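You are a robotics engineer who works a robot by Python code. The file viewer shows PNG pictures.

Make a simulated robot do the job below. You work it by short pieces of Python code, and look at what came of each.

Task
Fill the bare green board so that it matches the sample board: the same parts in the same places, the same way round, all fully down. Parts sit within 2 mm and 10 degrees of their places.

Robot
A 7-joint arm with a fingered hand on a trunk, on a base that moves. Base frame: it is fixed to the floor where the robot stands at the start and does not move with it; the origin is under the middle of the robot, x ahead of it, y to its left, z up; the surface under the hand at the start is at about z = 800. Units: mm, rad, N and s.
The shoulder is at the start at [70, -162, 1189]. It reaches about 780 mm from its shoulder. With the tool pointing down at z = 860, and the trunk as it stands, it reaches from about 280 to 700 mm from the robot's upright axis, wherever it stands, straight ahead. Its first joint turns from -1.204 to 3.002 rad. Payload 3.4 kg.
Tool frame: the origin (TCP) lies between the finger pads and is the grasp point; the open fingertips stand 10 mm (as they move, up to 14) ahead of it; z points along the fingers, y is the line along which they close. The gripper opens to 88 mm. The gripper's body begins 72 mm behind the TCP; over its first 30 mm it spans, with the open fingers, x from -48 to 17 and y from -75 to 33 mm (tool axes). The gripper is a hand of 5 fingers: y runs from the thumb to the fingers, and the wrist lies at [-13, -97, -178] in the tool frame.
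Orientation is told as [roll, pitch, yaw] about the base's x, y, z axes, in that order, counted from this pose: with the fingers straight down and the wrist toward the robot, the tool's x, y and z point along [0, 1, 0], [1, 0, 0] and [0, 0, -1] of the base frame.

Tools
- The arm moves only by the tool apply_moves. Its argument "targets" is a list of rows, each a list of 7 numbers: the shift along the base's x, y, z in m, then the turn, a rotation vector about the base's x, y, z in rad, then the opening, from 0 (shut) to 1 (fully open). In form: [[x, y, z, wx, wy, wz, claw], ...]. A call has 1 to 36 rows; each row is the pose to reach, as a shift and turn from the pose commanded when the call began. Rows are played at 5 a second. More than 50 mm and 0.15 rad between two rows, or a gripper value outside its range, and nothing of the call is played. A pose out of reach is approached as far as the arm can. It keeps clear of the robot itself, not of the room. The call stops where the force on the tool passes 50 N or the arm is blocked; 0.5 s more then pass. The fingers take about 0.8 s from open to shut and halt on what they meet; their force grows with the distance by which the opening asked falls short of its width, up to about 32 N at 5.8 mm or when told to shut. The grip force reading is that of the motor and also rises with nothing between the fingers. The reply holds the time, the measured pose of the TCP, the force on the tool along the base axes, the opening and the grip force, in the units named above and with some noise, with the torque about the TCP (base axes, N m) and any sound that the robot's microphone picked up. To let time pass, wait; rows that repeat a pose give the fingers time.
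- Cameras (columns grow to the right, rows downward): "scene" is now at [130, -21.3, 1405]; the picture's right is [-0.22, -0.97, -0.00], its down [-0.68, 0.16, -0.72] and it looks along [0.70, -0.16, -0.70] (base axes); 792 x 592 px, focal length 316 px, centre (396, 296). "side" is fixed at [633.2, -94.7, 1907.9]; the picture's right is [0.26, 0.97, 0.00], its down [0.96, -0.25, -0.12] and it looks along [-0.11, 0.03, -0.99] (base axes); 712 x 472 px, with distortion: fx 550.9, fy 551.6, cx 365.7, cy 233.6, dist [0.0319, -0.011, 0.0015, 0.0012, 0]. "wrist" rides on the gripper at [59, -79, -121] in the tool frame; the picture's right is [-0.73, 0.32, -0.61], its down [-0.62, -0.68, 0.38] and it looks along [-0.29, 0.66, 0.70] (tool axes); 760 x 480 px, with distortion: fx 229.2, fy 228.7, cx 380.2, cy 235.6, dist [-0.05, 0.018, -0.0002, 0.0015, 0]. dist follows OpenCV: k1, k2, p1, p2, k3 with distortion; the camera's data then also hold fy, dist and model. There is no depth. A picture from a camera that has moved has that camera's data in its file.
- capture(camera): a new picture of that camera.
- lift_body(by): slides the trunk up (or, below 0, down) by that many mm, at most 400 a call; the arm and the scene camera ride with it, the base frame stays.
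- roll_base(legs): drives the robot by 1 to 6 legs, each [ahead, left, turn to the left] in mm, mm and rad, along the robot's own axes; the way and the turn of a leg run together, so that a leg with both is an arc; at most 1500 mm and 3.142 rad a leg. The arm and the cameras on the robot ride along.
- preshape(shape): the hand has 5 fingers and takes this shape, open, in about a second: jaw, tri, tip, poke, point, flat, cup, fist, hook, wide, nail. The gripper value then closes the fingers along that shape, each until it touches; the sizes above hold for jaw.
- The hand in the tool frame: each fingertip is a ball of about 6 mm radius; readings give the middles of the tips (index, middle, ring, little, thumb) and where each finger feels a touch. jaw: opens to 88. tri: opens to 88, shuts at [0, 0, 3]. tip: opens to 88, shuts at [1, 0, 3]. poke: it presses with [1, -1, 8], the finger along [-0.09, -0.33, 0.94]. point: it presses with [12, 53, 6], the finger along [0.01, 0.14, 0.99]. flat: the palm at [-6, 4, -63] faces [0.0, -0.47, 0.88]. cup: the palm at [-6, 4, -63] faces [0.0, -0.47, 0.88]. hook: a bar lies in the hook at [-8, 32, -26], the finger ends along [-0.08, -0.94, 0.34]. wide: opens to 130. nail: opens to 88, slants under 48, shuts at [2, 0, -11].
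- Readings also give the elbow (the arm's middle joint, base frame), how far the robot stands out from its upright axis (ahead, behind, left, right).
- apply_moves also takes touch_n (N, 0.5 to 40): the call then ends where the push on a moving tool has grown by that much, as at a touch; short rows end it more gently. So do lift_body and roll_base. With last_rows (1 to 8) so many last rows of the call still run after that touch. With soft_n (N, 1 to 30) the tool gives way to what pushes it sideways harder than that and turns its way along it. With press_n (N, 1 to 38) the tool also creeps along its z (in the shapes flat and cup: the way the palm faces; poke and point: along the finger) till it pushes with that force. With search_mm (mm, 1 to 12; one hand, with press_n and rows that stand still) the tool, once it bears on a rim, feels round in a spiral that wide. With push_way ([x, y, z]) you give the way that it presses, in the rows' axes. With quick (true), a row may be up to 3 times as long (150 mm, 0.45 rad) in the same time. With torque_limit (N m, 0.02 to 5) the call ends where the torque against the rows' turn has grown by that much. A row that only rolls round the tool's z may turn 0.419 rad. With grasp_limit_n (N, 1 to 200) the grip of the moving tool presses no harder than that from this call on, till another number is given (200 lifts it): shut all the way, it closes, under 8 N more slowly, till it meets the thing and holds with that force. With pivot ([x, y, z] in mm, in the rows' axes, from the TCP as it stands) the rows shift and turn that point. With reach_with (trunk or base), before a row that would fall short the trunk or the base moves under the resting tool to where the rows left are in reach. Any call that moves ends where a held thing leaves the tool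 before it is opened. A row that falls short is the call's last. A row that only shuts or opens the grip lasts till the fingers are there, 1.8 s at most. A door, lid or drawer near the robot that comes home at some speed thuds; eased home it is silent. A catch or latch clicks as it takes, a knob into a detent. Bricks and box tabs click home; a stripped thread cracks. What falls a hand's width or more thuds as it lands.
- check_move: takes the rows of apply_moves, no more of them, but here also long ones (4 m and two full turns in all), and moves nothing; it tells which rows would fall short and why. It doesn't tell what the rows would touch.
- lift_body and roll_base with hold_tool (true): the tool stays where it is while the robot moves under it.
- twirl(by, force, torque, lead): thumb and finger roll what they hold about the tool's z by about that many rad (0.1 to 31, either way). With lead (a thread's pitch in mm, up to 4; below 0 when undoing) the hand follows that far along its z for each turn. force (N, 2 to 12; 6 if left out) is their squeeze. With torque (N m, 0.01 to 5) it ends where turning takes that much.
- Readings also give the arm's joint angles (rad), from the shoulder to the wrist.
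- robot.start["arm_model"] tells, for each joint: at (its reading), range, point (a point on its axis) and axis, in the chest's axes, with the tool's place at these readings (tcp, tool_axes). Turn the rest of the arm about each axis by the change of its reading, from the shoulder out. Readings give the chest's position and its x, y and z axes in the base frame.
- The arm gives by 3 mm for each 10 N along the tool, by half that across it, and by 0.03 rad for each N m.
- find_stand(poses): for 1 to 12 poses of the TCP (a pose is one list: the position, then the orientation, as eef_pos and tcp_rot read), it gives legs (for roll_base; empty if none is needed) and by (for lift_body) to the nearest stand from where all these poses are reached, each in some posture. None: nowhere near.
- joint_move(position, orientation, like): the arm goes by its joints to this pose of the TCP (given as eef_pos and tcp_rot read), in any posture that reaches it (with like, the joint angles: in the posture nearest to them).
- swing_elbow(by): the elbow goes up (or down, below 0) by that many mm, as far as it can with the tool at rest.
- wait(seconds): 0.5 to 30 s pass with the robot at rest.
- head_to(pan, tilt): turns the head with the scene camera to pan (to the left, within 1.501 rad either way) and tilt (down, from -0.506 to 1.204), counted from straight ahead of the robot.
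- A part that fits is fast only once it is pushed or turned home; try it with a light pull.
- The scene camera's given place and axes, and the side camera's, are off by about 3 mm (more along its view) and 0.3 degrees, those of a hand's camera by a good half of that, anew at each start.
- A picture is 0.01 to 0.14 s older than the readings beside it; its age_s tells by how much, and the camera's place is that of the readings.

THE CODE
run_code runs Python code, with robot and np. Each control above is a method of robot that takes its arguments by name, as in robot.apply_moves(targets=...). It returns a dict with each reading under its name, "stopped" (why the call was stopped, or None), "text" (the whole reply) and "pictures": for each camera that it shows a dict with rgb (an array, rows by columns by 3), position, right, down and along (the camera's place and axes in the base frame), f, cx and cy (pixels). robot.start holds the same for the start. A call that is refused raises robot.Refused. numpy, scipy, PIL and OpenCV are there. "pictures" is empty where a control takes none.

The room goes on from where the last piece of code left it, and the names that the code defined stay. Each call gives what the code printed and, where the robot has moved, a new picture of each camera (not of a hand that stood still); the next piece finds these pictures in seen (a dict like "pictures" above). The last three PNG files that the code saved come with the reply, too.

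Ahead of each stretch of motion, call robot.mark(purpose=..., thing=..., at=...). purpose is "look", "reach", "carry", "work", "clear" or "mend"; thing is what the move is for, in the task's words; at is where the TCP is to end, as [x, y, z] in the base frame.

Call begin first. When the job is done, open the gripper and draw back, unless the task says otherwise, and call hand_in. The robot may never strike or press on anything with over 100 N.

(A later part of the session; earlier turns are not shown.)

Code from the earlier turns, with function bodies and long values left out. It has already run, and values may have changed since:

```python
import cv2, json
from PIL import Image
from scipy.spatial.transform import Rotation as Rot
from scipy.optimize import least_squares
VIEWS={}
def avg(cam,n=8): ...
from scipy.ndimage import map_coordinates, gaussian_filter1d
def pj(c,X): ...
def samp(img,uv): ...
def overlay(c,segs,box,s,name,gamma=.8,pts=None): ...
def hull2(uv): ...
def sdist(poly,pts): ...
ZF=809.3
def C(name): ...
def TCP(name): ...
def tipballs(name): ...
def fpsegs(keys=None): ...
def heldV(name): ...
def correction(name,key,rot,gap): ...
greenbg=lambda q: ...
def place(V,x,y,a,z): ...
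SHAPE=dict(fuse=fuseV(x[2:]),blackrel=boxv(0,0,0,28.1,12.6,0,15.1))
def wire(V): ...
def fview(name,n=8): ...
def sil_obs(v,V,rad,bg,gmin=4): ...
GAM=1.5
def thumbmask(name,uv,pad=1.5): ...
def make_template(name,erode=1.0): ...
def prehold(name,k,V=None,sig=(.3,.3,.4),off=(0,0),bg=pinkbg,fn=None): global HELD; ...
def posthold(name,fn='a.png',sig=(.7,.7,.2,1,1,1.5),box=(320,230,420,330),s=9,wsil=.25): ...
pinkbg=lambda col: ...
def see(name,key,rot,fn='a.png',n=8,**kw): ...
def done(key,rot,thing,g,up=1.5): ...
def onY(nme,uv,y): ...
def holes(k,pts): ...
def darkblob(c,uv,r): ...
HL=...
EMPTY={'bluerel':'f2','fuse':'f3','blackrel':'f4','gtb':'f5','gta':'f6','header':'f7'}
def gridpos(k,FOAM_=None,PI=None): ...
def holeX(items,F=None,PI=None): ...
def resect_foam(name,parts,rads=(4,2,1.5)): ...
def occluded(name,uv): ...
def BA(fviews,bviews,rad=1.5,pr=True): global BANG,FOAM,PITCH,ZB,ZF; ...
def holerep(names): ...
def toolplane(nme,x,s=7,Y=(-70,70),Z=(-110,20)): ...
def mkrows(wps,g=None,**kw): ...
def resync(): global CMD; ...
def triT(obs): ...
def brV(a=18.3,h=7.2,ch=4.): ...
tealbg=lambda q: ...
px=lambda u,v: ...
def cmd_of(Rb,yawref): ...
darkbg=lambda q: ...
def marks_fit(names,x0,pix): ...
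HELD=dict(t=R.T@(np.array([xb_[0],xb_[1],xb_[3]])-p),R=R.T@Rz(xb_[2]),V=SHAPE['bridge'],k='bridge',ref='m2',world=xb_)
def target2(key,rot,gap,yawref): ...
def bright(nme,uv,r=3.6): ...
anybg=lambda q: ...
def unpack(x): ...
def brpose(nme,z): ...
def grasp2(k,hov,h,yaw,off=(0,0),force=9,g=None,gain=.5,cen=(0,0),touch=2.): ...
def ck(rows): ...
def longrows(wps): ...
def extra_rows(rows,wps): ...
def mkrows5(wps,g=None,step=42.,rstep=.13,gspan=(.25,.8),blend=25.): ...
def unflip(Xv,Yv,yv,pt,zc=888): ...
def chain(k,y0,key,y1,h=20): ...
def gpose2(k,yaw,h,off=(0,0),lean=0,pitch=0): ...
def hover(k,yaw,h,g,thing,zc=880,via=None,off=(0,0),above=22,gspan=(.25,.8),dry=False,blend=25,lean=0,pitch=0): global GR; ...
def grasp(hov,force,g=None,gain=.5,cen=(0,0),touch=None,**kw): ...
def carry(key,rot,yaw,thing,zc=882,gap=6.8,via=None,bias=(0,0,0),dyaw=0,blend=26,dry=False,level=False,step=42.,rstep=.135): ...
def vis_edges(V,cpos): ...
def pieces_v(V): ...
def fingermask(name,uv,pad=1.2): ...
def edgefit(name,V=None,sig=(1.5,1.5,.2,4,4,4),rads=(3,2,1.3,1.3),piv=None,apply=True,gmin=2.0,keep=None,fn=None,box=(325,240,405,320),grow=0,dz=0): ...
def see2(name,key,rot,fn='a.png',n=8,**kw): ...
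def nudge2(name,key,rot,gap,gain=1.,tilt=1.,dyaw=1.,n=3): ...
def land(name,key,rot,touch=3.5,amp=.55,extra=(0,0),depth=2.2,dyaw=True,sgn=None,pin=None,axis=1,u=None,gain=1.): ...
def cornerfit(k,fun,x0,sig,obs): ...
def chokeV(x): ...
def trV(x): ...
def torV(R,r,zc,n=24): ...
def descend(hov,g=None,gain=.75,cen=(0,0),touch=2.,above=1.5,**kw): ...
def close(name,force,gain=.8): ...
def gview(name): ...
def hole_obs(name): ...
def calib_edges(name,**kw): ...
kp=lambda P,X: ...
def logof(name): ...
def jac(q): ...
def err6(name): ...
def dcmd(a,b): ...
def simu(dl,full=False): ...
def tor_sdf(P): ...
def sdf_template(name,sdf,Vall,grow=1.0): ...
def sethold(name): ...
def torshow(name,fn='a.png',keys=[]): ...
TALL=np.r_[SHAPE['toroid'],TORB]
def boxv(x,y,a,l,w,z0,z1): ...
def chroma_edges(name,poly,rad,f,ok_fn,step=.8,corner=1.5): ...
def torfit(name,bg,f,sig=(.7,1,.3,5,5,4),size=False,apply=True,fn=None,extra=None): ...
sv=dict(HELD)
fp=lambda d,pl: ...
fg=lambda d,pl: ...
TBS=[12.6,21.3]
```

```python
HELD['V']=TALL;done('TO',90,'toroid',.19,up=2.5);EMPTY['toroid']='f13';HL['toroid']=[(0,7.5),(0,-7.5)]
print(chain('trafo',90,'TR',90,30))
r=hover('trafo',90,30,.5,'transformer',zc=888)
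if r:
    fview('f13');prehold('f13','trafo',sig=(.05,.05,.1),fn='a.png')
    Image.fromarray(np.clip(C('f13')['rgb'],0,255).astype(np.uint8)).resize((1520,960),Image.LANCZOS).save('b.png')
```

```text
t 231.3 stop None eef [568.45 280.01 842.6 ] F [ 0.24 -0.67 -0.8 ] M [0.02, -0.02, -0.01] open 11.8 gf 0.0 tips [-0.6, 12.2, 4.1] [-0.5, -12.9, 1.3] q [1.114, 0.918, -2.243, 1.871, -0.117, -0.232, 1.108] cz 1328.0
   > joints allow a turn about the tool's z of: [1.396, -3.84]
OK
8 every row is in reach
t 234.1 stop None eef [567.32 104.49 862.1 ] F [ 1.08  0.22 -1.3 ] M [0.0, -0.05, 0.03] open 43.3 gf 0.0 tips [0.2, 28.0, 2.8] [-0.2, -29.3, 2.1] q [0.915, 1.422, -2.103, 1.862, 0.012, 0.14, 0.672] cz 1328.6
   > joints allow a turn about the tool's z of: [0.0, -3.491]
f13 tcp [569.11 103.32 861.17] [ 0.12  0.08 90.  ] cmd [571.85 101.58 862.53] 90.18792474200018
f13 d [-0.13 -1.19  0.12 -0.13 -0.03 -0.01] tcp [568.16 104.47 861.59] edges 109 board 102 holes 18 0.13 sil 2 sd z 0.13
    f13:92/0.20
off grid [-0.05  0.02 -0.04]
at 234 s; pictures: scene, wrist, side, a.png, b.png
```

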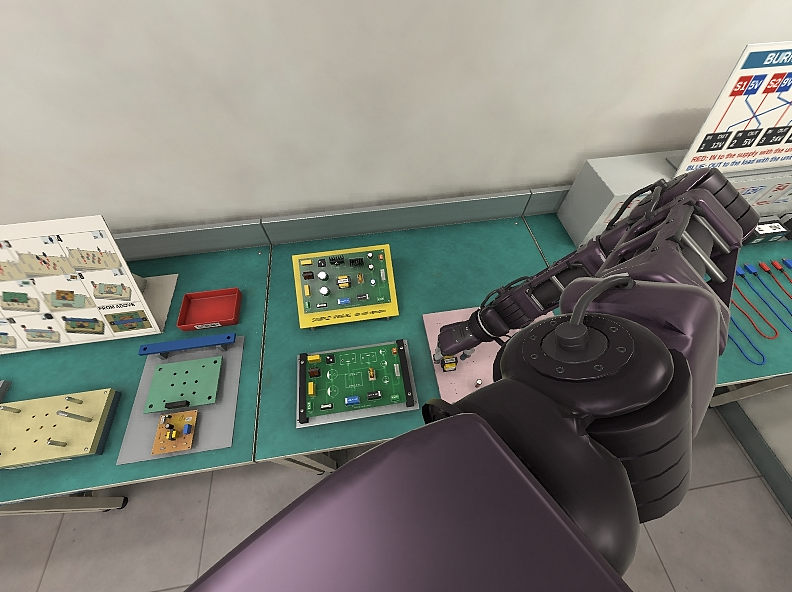

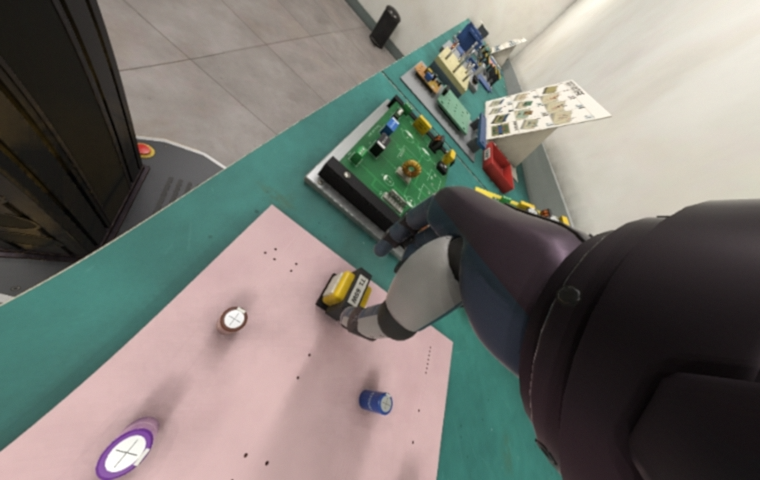

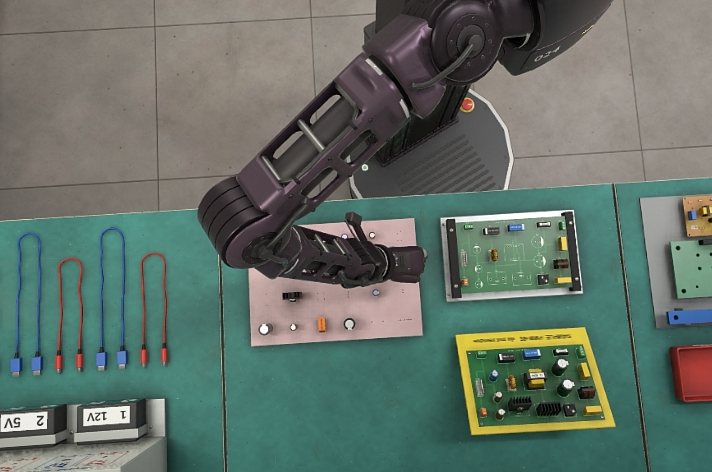

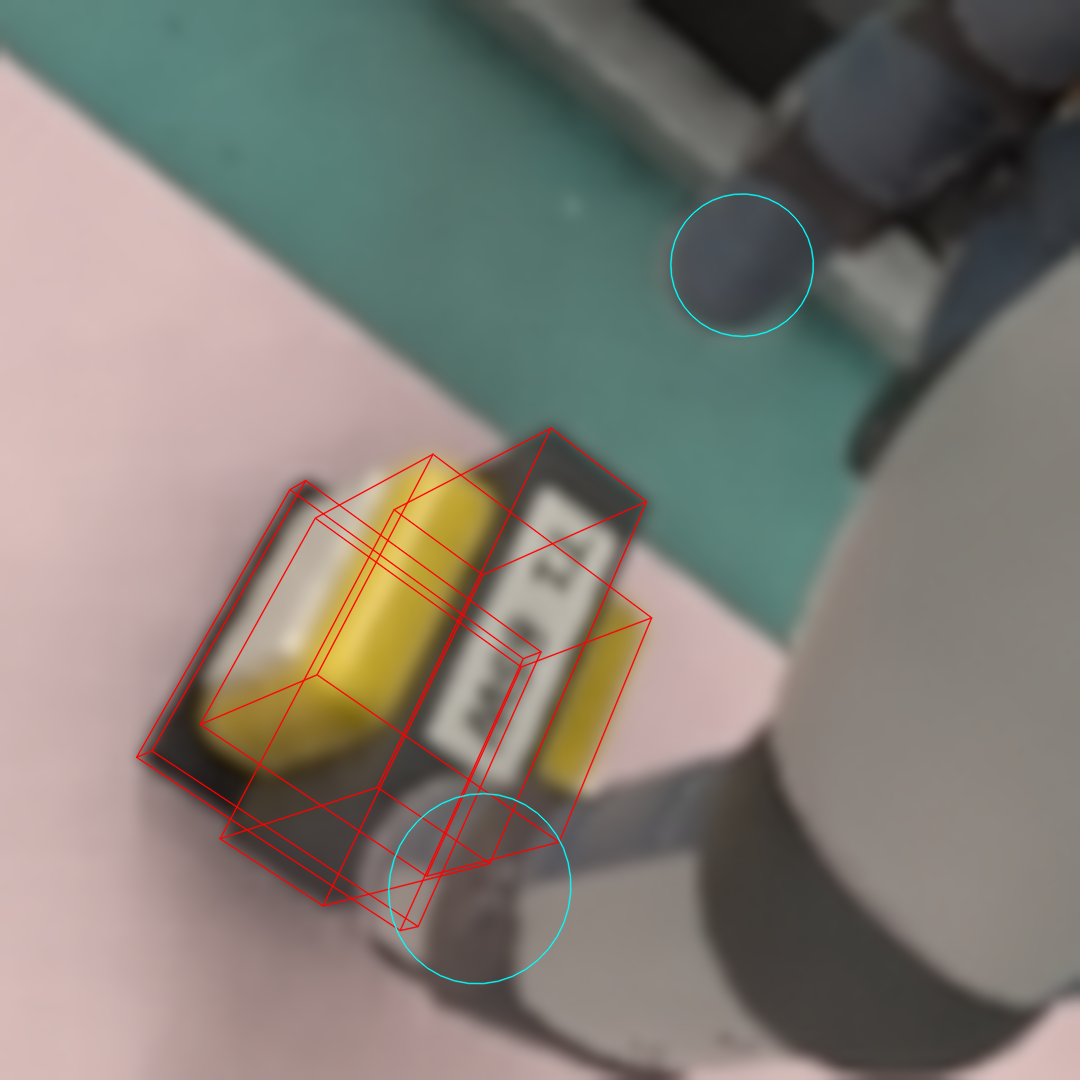

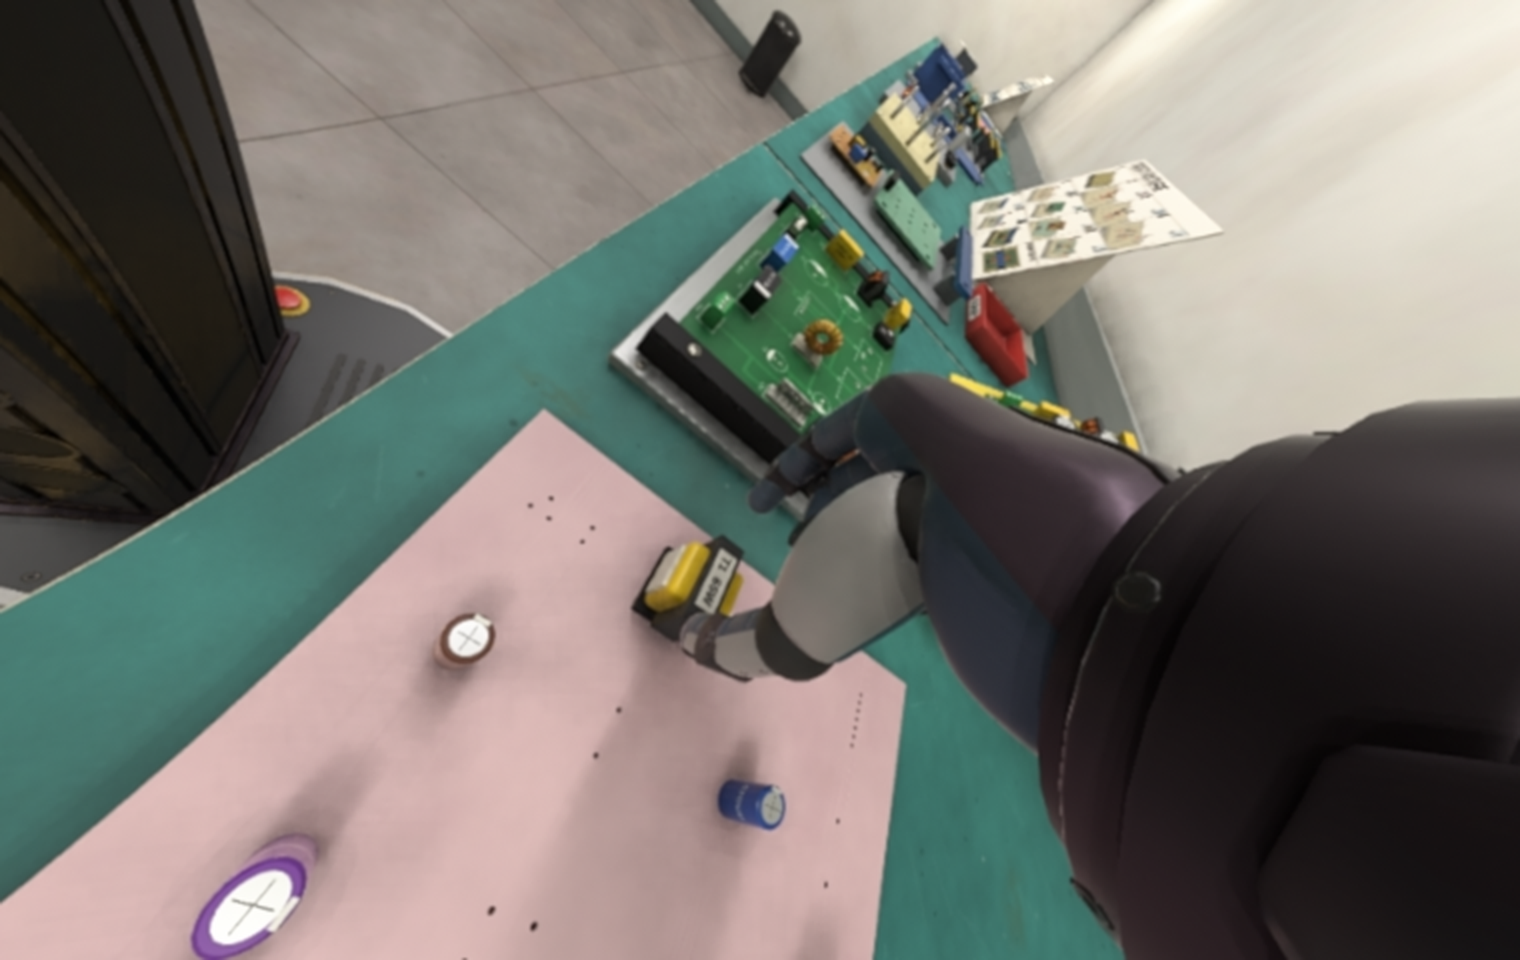

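```python
r=descend('f13',gain=.9)
if r:
    gview('g13');x=HELD['world'];print(GR['T'],TCP('g13')[0])
    overlay(C('g13'),wire(place(SHAPE['trafo'],*x,ZF))+tipballs('g13'),(310,225,420,335),8,'a.png',.7)
```

```text
hover err [-3.69  2.89 -0.94 -0.13] aim [575.12  99.01 842.4   90.19]
t 235.6 stop None eef [572.64  99.84 840.8 ] F [0.41 0.49 0.7 ] M [0.01, 0.03, 0.0] open 43.3 gf 0.0 tips [0.2, 28.0, 2.8] [-0.2, -29.3, 2.1] q [0.759, 1.374, -1.972, 1.768, 0.113, 0.178, 0.565] cz 1328.6
   > joints allow a turn about the tool's z of: [0.0, -3.665]
g13 tcp [571.72 100.67 840.91] [ 0.29 -0.01 90.12] cmd [575.12  99.01 842.4 ] 90.18792474200018
g13 d [ 0.62  0.14 -0.01  0.07 -0.05 -0.03] tcp [572.45 100.67 841.26] edges 101 board 109 holes 18 0.16 sil 2 sd z 0.11
[571.8  101.61 840.53  90.19] [572.45 100.67 841.26]
at 236 s; pictures: scene, wrist, side, a.png
```

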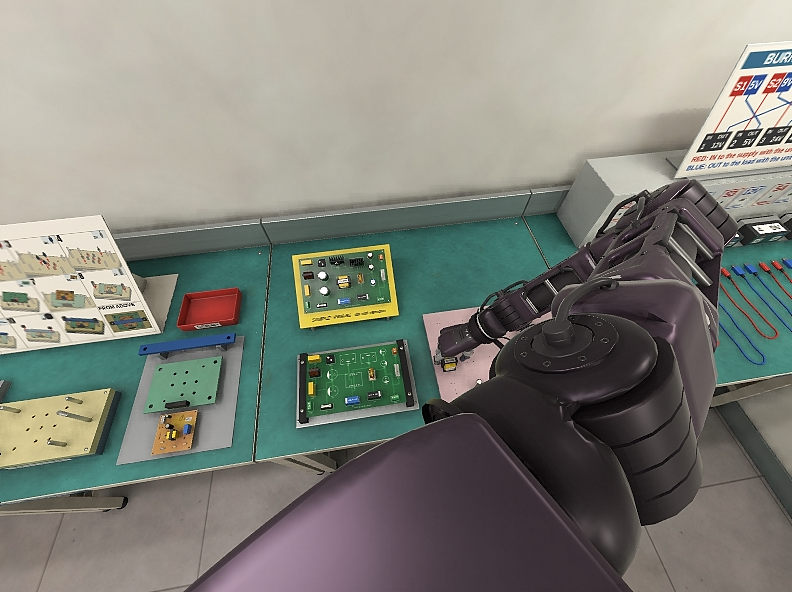

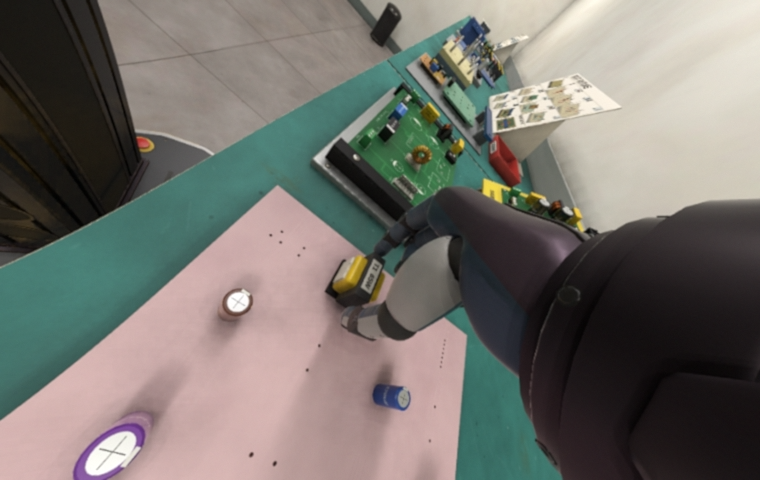

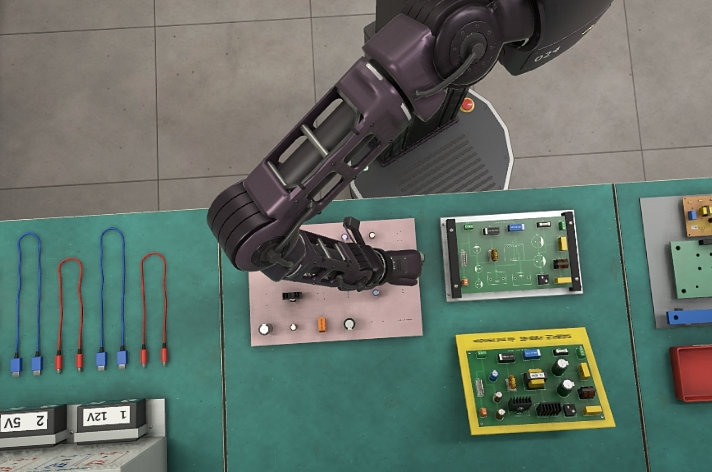

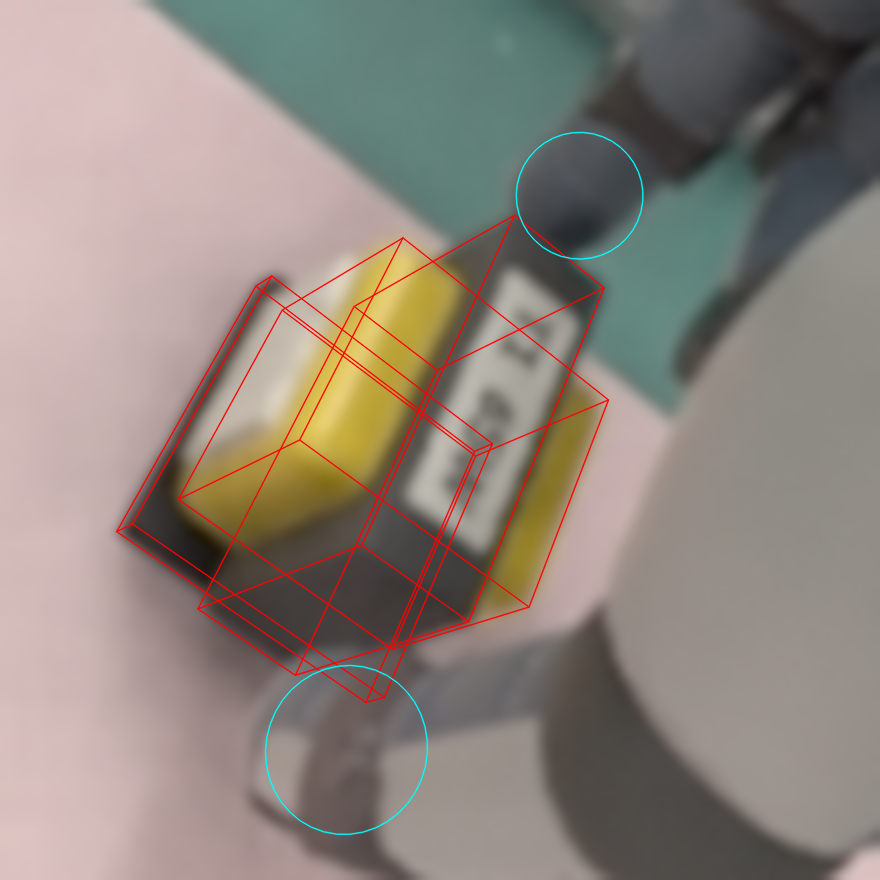

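```python
sethold('g13');make_template('g13')
r=close('g13',10)
fview('h13');posthold('h13',box=(310,225,420,335),s=8)
sc=avg('scene',10);VIEWS['scene4']=sc
a=cv2.resize(sc['rgb'][245:320,295:395],None,fx=9,fy=9,interpolation=cv2.INTER_LANCZOS4)
s3=VIEWS['side3']['rgb'];b=cv2.resize(s3[345:420,475:600],None,fx=7.2,fy=7.2,interpolation=cv2.INTER_LANCZOS4)
Image.fromarray(np.clip(np.vstack([a,b]),0,255).astype(np.uint8)).save('b.png')
```

```text
last bit [-0.52  0.75 -0.58]
t 237.1 stop None eef [571.91 100.92 841.2 ] F [ 0.02 -0.1   0.4 ] M [-0.03, -0.03, -0.03] open 30.1 gf 10.0 tips [0.7, 20.8, 2.2] [0.5, -21.9, 1.9] q [0.752, 1.372, -1.967, 1.768, 0.117, 0.176, 0.56] cz 1328.6
   > touch: [[-0.4, 17.2, 3.1], -, -, -, [0.5, -18.5, 1.4]]
   > joints allow a turn about the tool's z of: [0.0, -3.665]
h13 tcp [571.38 100.66 841.16] [ 0.28  0.03 90.15] cmd [574.6   99.75 841.82] 90.18792474200018
h13 d [ 0.01  0.1   0.77  0.03 -0.12 -0.03] tcp [571.94 101.14 840.75] edges 102 board 101 holes 18 0.14 sil 2 sd z 0.11
h13 track [ 0.01 -0.37  0.11  0.32  0.1   0.19] sd [0.04 0.06 0.1  0.09 0.07 0.09] res 0.035 base shift [ 0.05 -0.51  0.11]
in tool [ 0.39  0.54 30.34]
at 237 s; pictures: scene, wrist, side, a.png, b.png
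```

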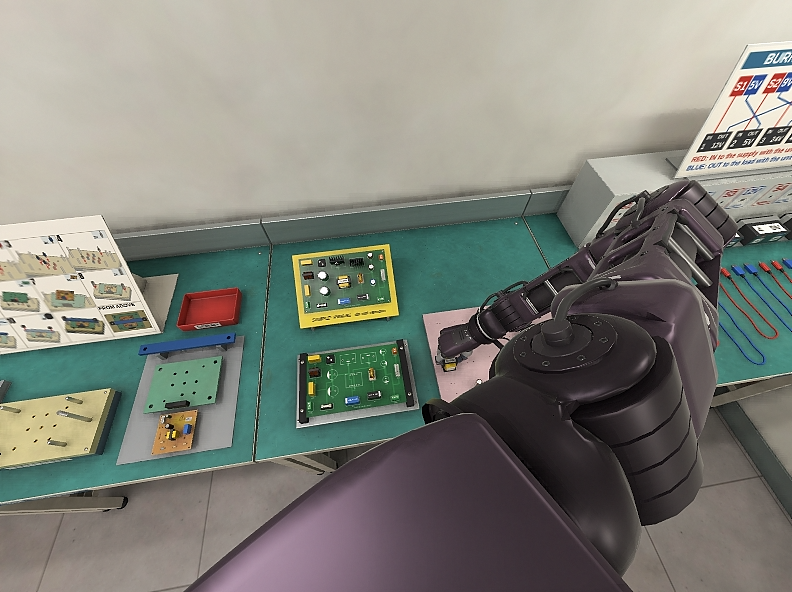

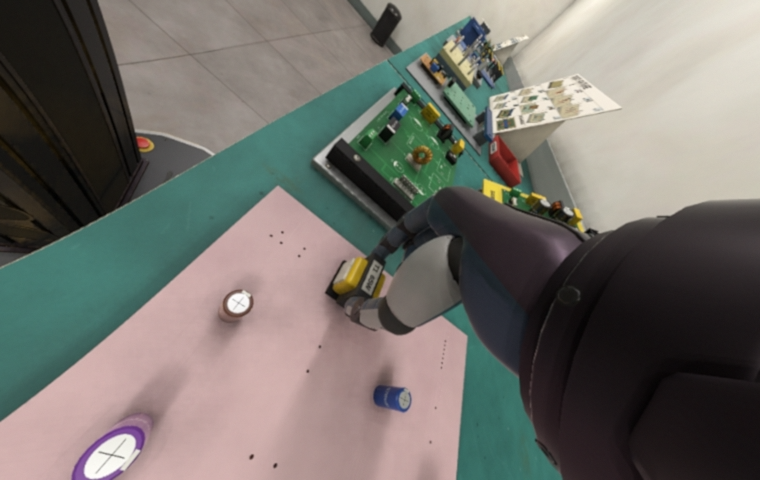

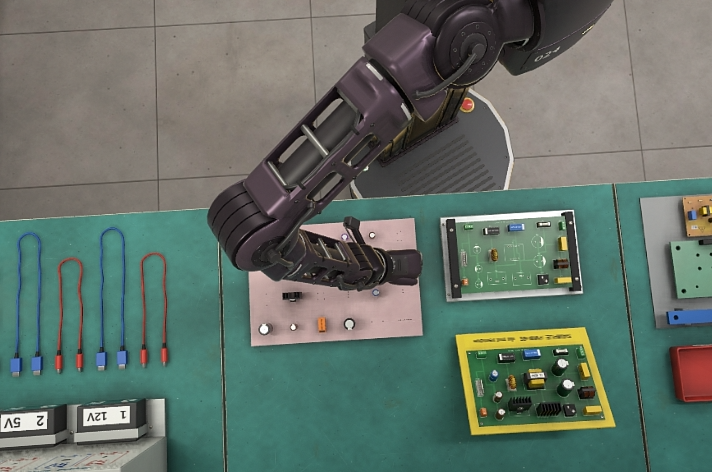

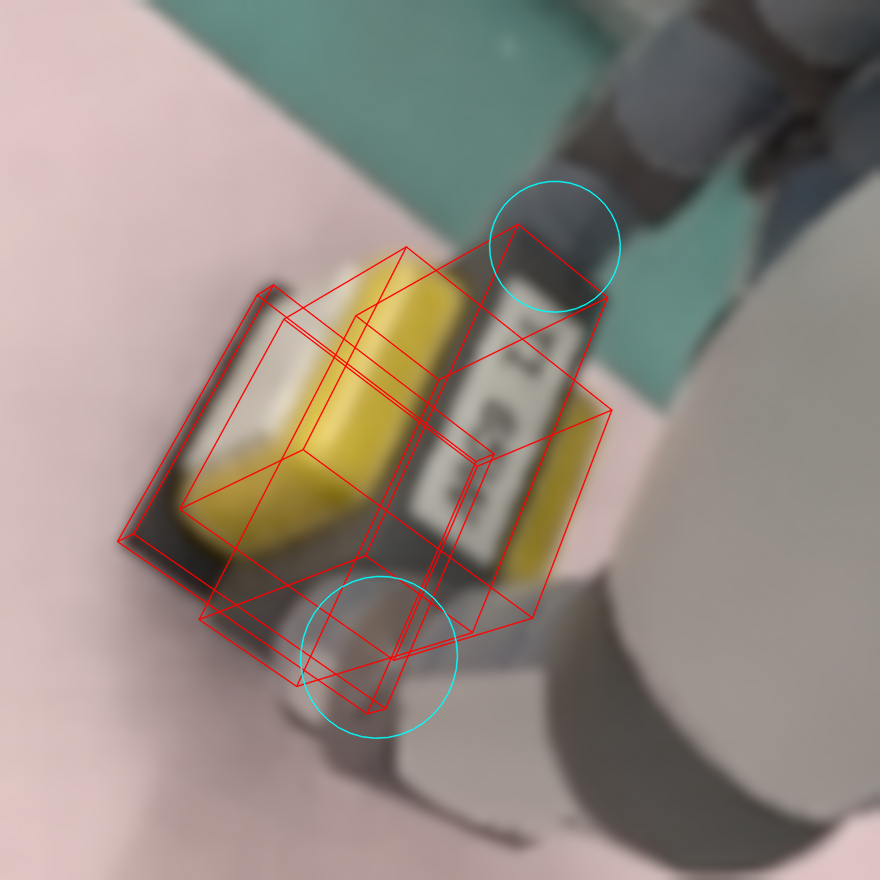

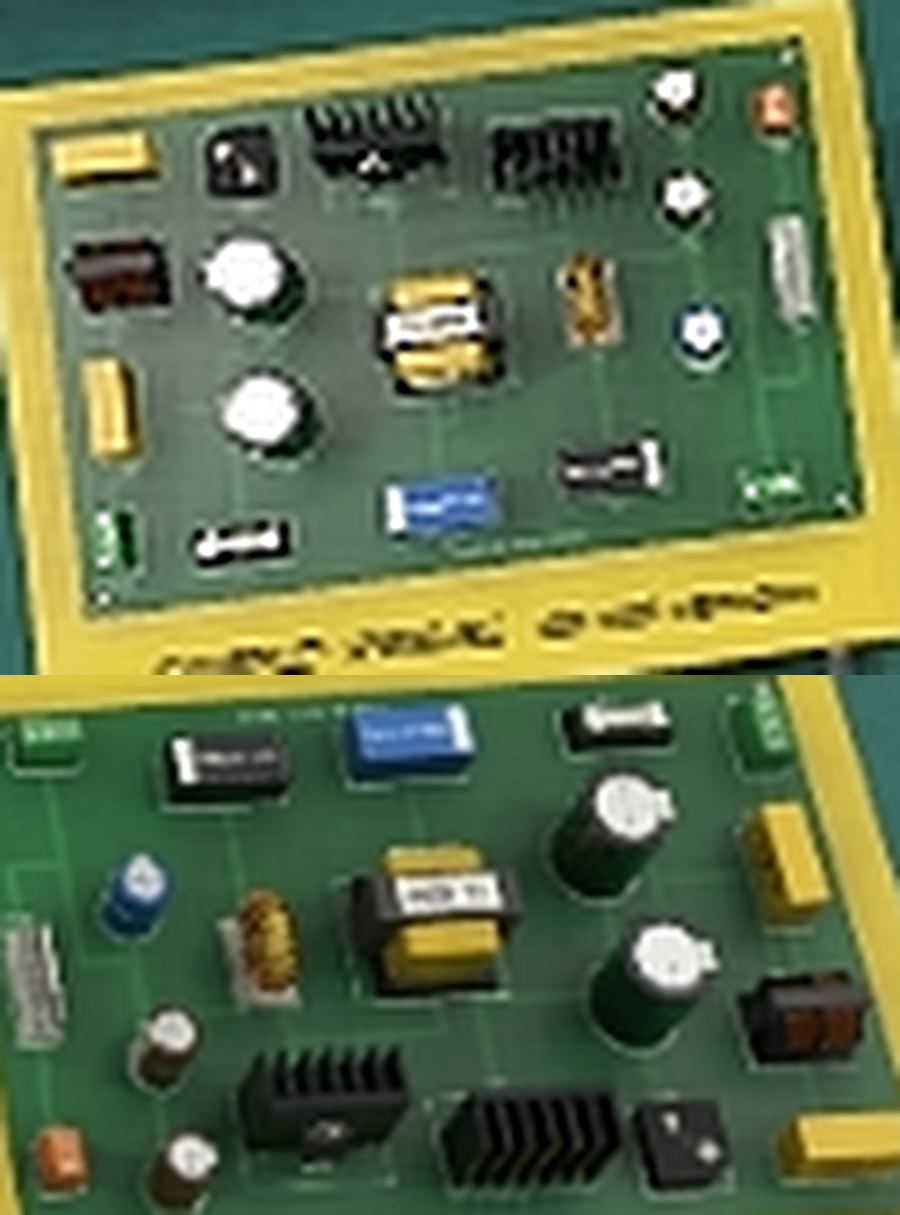

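```python
r=carry('TR',0,90,'transformer',gap=7,zc=898,bias=(1.8,-1.2,.5))
if r:
    see('b60','TR',0,fn=None,wsil=.25)
    overlay(C('b60'),wire(heldV('b60'))+[(q,(255,255,0)) for q in fpsegs(['TR'])],(305,225,415,335),9,'a.png',.7)
    edgefit('b60',V=SHAPE['trafo'][:16],apply=False,fn='b.png',box=(315,240,405,330))
```

```text
12 every row is in reach lean [0.34 0.11 0.  ]
t 242.0 stop None eef [564.44 324.08 863.7 ] F [-0.37 -0.18 -1.  ] M [0.01, -0.01, 0.02] open 29.2 gf 9.4 tips [0.0, 20.6, 3.1] [-0.1, -21.5, 3.8] q [-0.005, 0.656, -0.565, 1.93, -2.297, 0.956, 2.627] cz 1327.2
   > touch: [[0.0, 18.5, 2.5], -, -, -, [-0.4, -17.7, 3.3]]
   > joints allow a turn about the tool's z of: [0.524, -4.189]
b60 tcp [565.5  326.06 863.37] [ 0.23 -0.29 90.1 ] cmd [567.27 322.44 862.06] 90.25384842881704
b60 d [-0.68  0.46  0.03 -0.04  0.   -0.04] n 132 med 0.06 tcp [565.23 325.62 862.77]
b60 track [-0.05  0.04  0.45 -0.46  0.05  0.26] sd [0.08 0.11 0.17 0.16 0.11 0.16] res 0.064 base shift [-0.03  0.25  0.44]
b60 base off [-0.3   2.22  7.77] turn needed (deg) [-0.44 -0.21  0.42]
arm err [-2.04  3.18  0.71 -0.16]
b60 edgefit [ 1.09  1.67 -0.07  5.92 -6.82  1.93] sd [0.09 0.14 0.18 0.42 0.2  0.28] n 238 med 0.18 base shift [-2.02 -1.12 -0.37]
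at 242 s; pictures: scene, wrist, side, a.png, b.png
```

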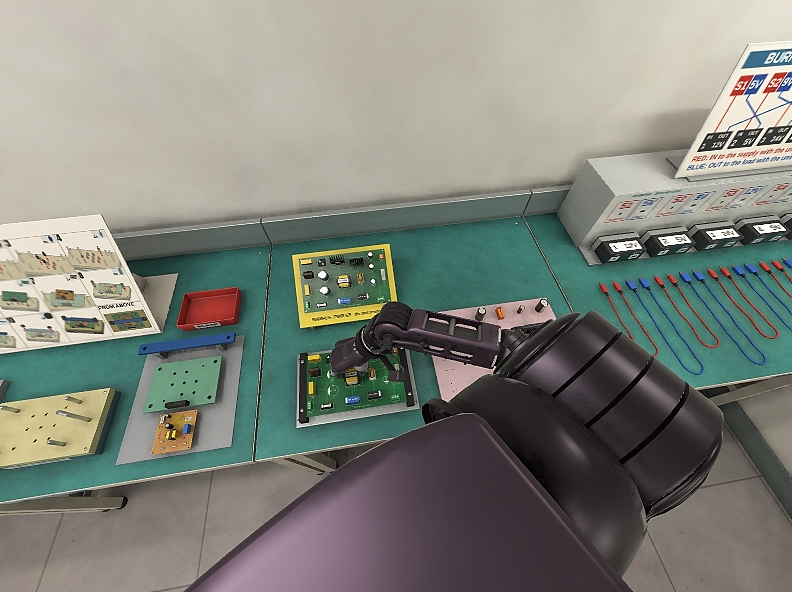

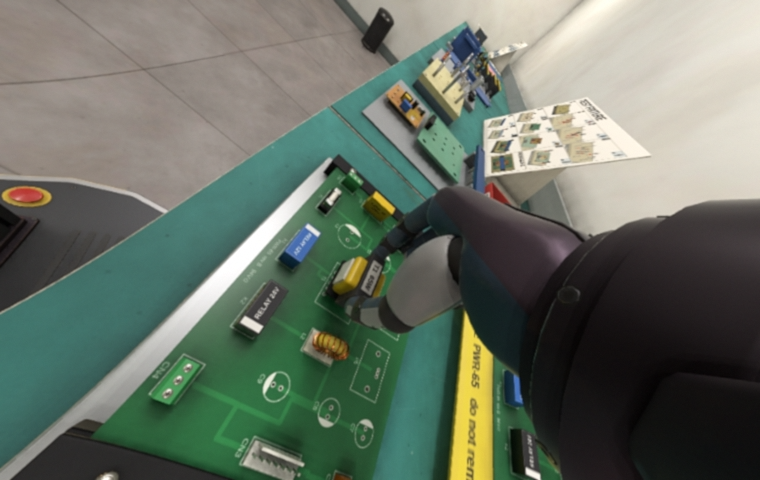

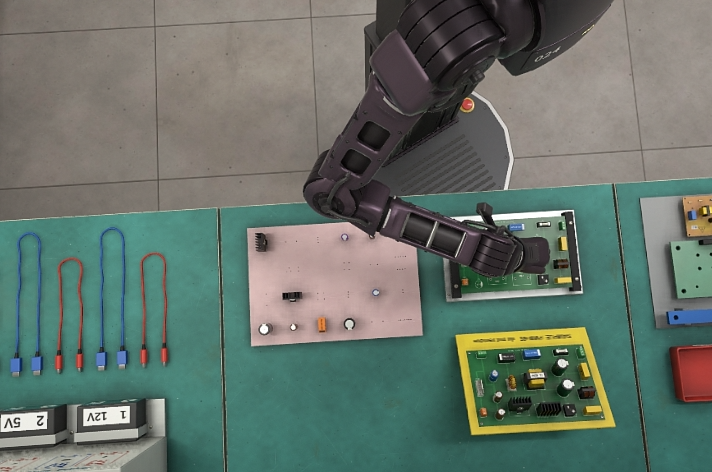

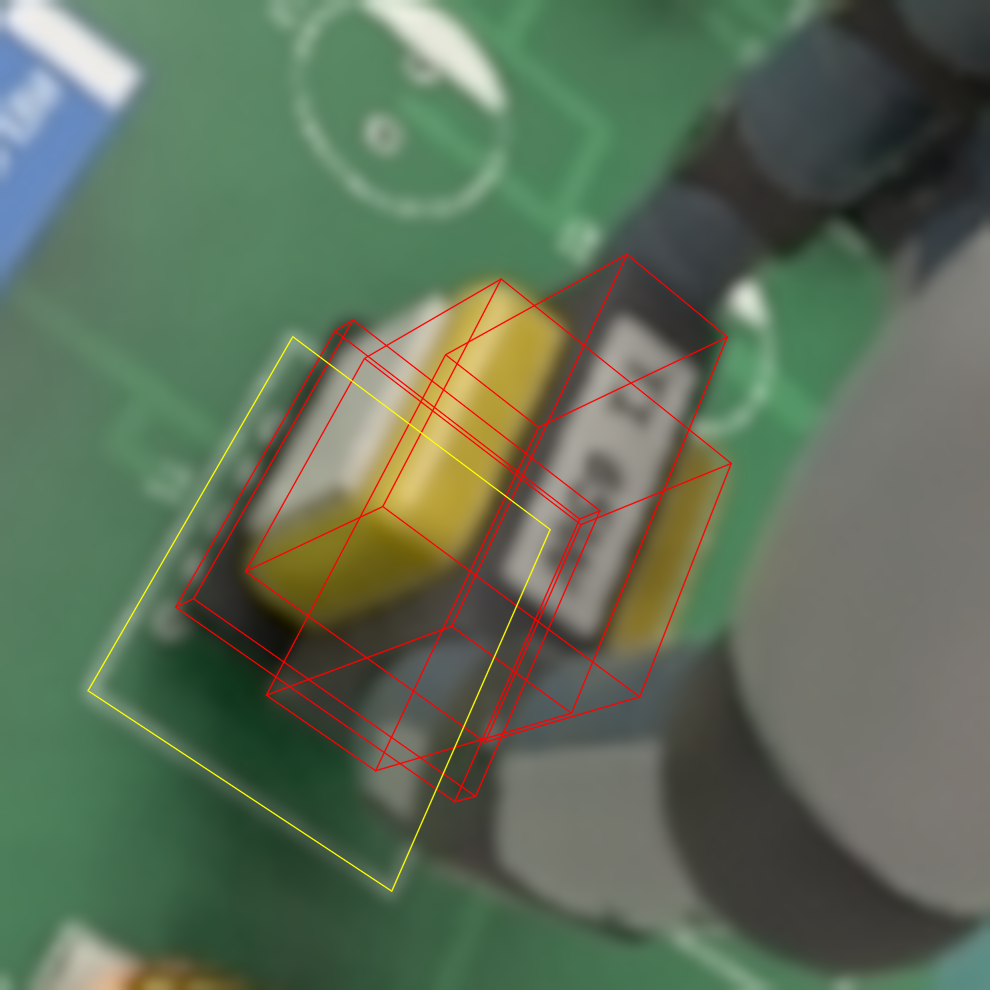

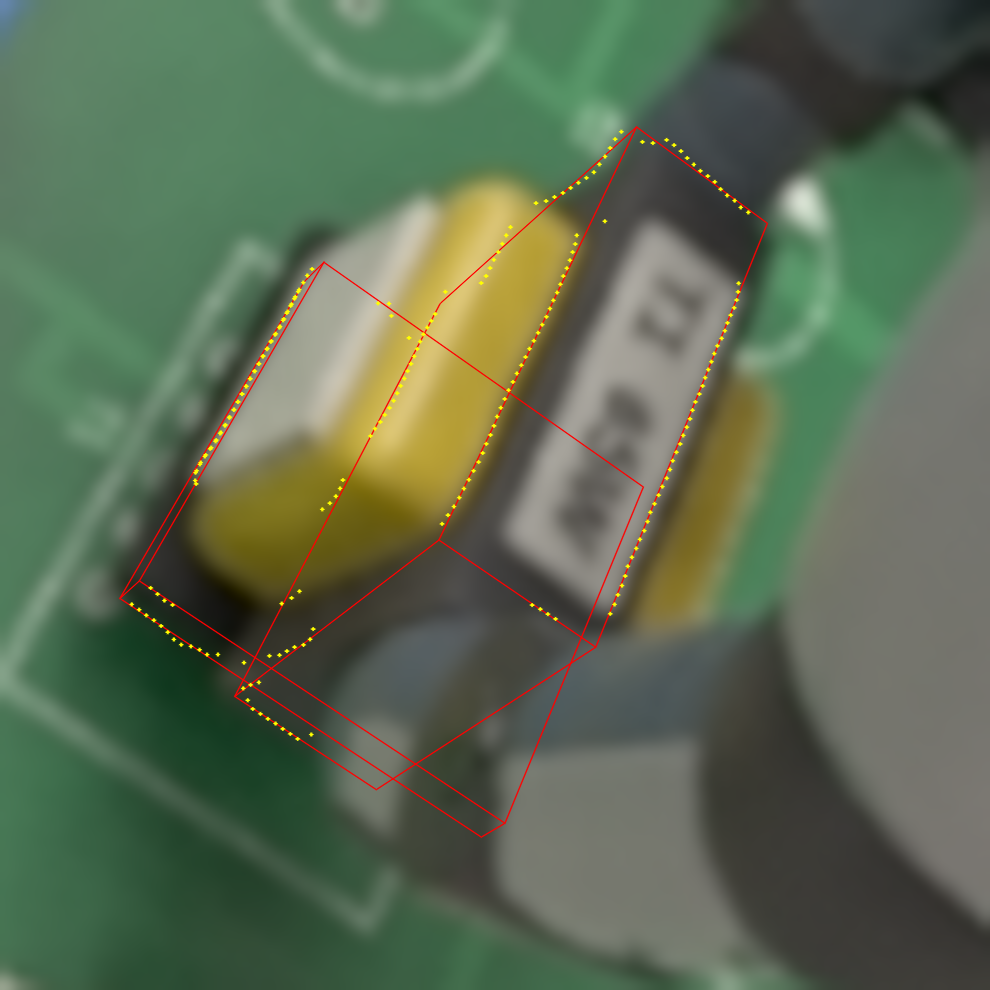

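```python
make_template('b60')
nudge2('b60','TR',0,5.2,gain=.9)
see('b61','TR',0,fn=None,wsil=0,sig=(.3,.3,.1,.7,.7,1))
overlay(C('b61'),wire(heldV('b61'))+[(q,(255,255,0)) for q in fpsegs(['TR'])],(305,225,415,335),9,'a.png',.7)
```

```text
shift [ 0.17 -1.78 -2.56] turn [-0.44 -0.21  0.42]
t 243.1 stop None eef [565.2  323.83 860.2 ] F [ 0.06  0.22 -1.4 ] M [-0.02, -0.01, 0.0] open 29.2 gf 10.2 tips [0.0, 20.6, 3.1] [-0.1, -21.5, 3.8] q [-0.002, 0.656, -0.571, 1.92, -2.292, 0.958, 2.615] cz 1327.2
   > touch: [[0.6, 17.9, 3.3], -, -, -, [-0.2, -17.7, 2.7]]
   > joints allow a turn about the tool's z of: [0.524, -4.189]
b61 tcp [563.83 324.71 859.48] [ 0.44  0.19 90.6 ] cmd [567.45 320.66 859.51] 90.66985199939421
b61 d [ 0.3   1.25 -0.49  0.01 -0.03 -0.  ] n 119 med 0.083 tcp [564.76 323.64 859.56]
b61 track [-0.07  0.09  0.13 -0.08 -0.11 -0.02] sd [0.02 0.03 0.04 0.04 0.03 0.04] res 0.014 base shift [-0.13  0.13  0.13]
b61 base off [-0.73  0.1   4.42] turn needed (deg) [-0.01 -0.25 -0.08]
arm err [-2.68  2.98  0.05 -0.09]
at 243 s; pictures: scene, wrist, side, a.png
```

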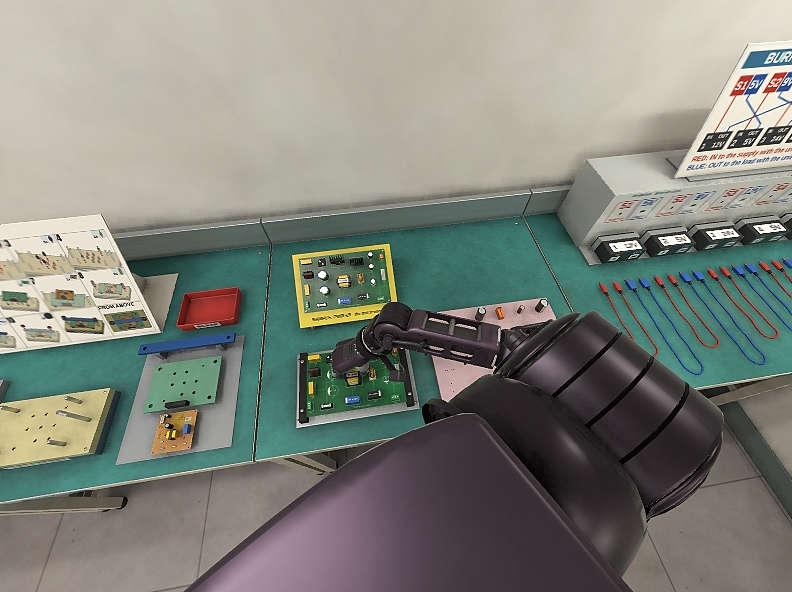

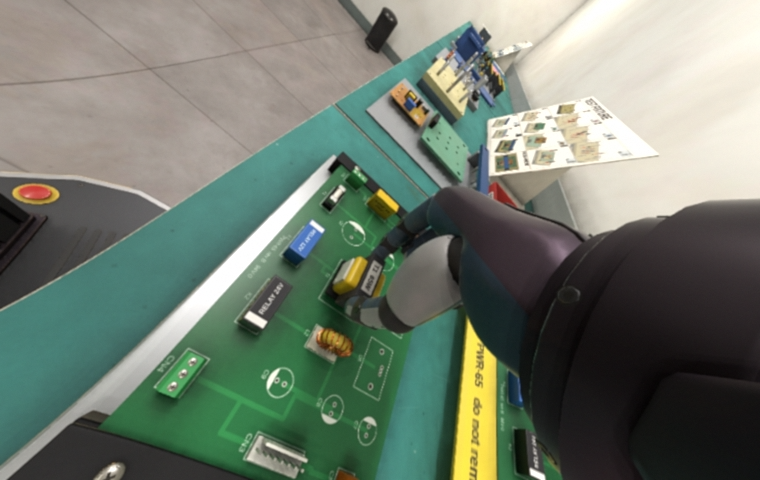

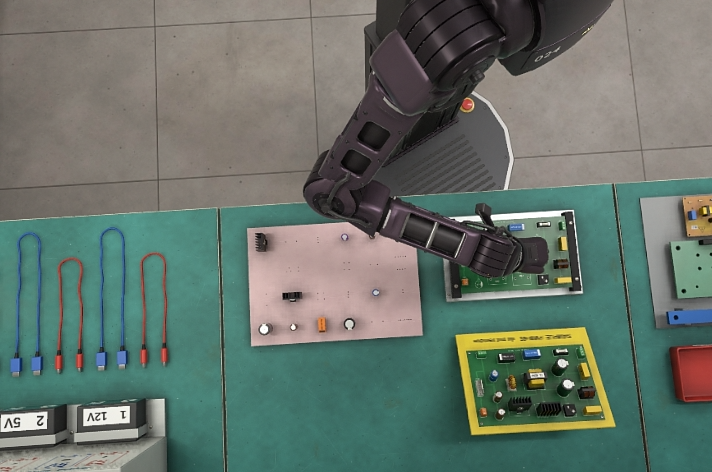

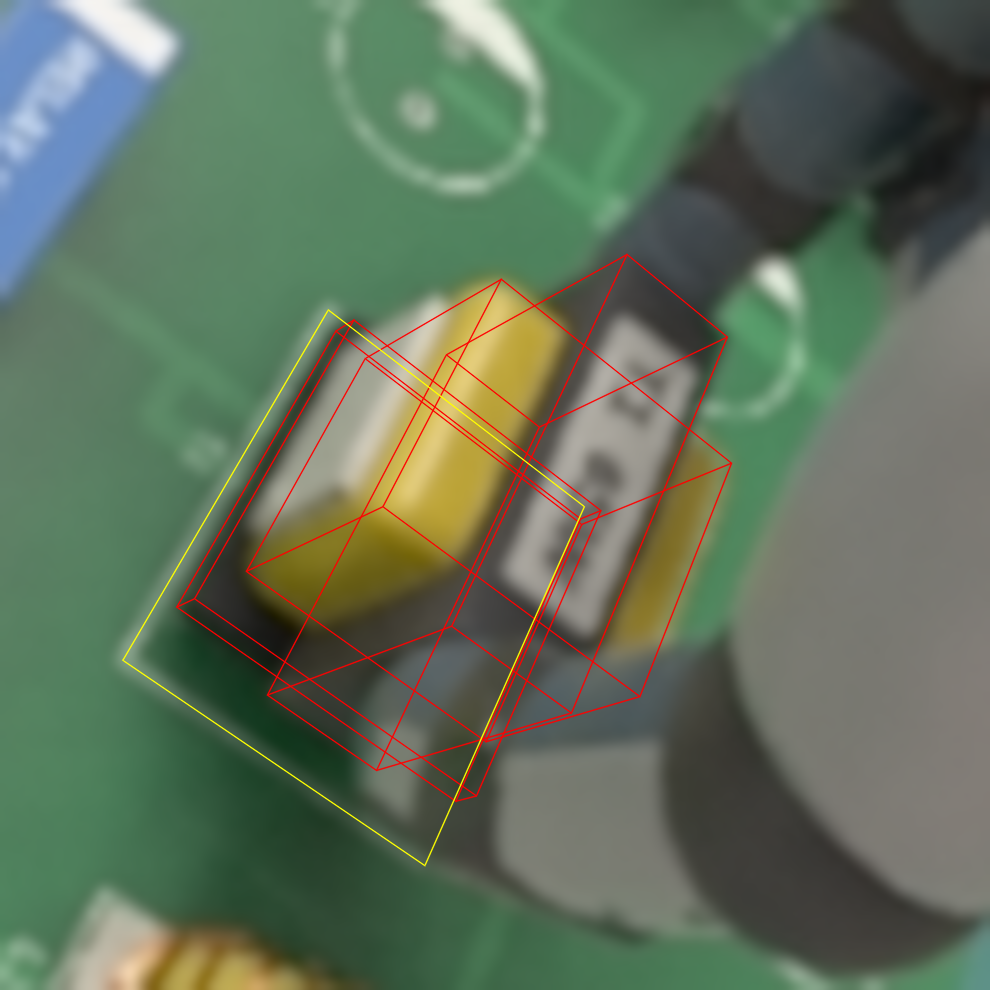

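```python
r=land('b61','TR',0,touch=3.5,amp=.55,axis=0)
see('b62','TR',0,fn=None,wsil=0,sig=(.5,.7,.3,1.5,1.5,2))
overlay(C('b62'),wire(heldV('b62'))+[(q,(255,255,0)) for q in fpsegs(['TR'])],(305,225,415,335),9,'a.png',.7)
```

```text
pins off [-0.74  0.1   4.42] dyaw 0 shift [ 0.74 -0.1 ] sweep dir [1.   0.01]
t 245.1 stop None eef [564.93 324.18 854.4 ] F [-0.04  0.71  2.7 ] M [-0.02, 0.01, -0.01] open 29.4 gf 9.9 tips [0.0, 20.6, 3.1] [-0.1, -21.5, 3.8] q [-0.002, 0.651, -0.572, 1.897, -2.286, 0.942, 2.597] cz 1327.3
   > touch: [[0.4, 17.0, 2.7], -, -, -, [-0.3, -17.7, 3.2]]
   > joints allow a turn about the tool's z of: [0.524, -4.189]
b62 tcp [565.36 322.51 854.65] [ 0.39  0.18 90.54] cmd [568.3  320.56 852.89] 90.66985199939421
b62 d [ 0.52 -0.36  1.06 -0.07 -0.01 -0.  ] n 124 med 0.088 tcp [565.73 323.78 854.43]
b62 track [-0.1   0.19 -0.17  0.11 -0.33  0.07] sd [0.05 0.07 0.11 0.1  0.08 0.1 ] res 0.035 base shift [-0.25  0.14 -0.16]
b62 base off [ 0.37  0.29 -0.42] turn needed (deg) [ 0.11 -0.03  0.01]
arm err [-2.57  3.22  1.54 -0.1 ]
at 245 s; pictures: scene, wrist, side, a.png
```

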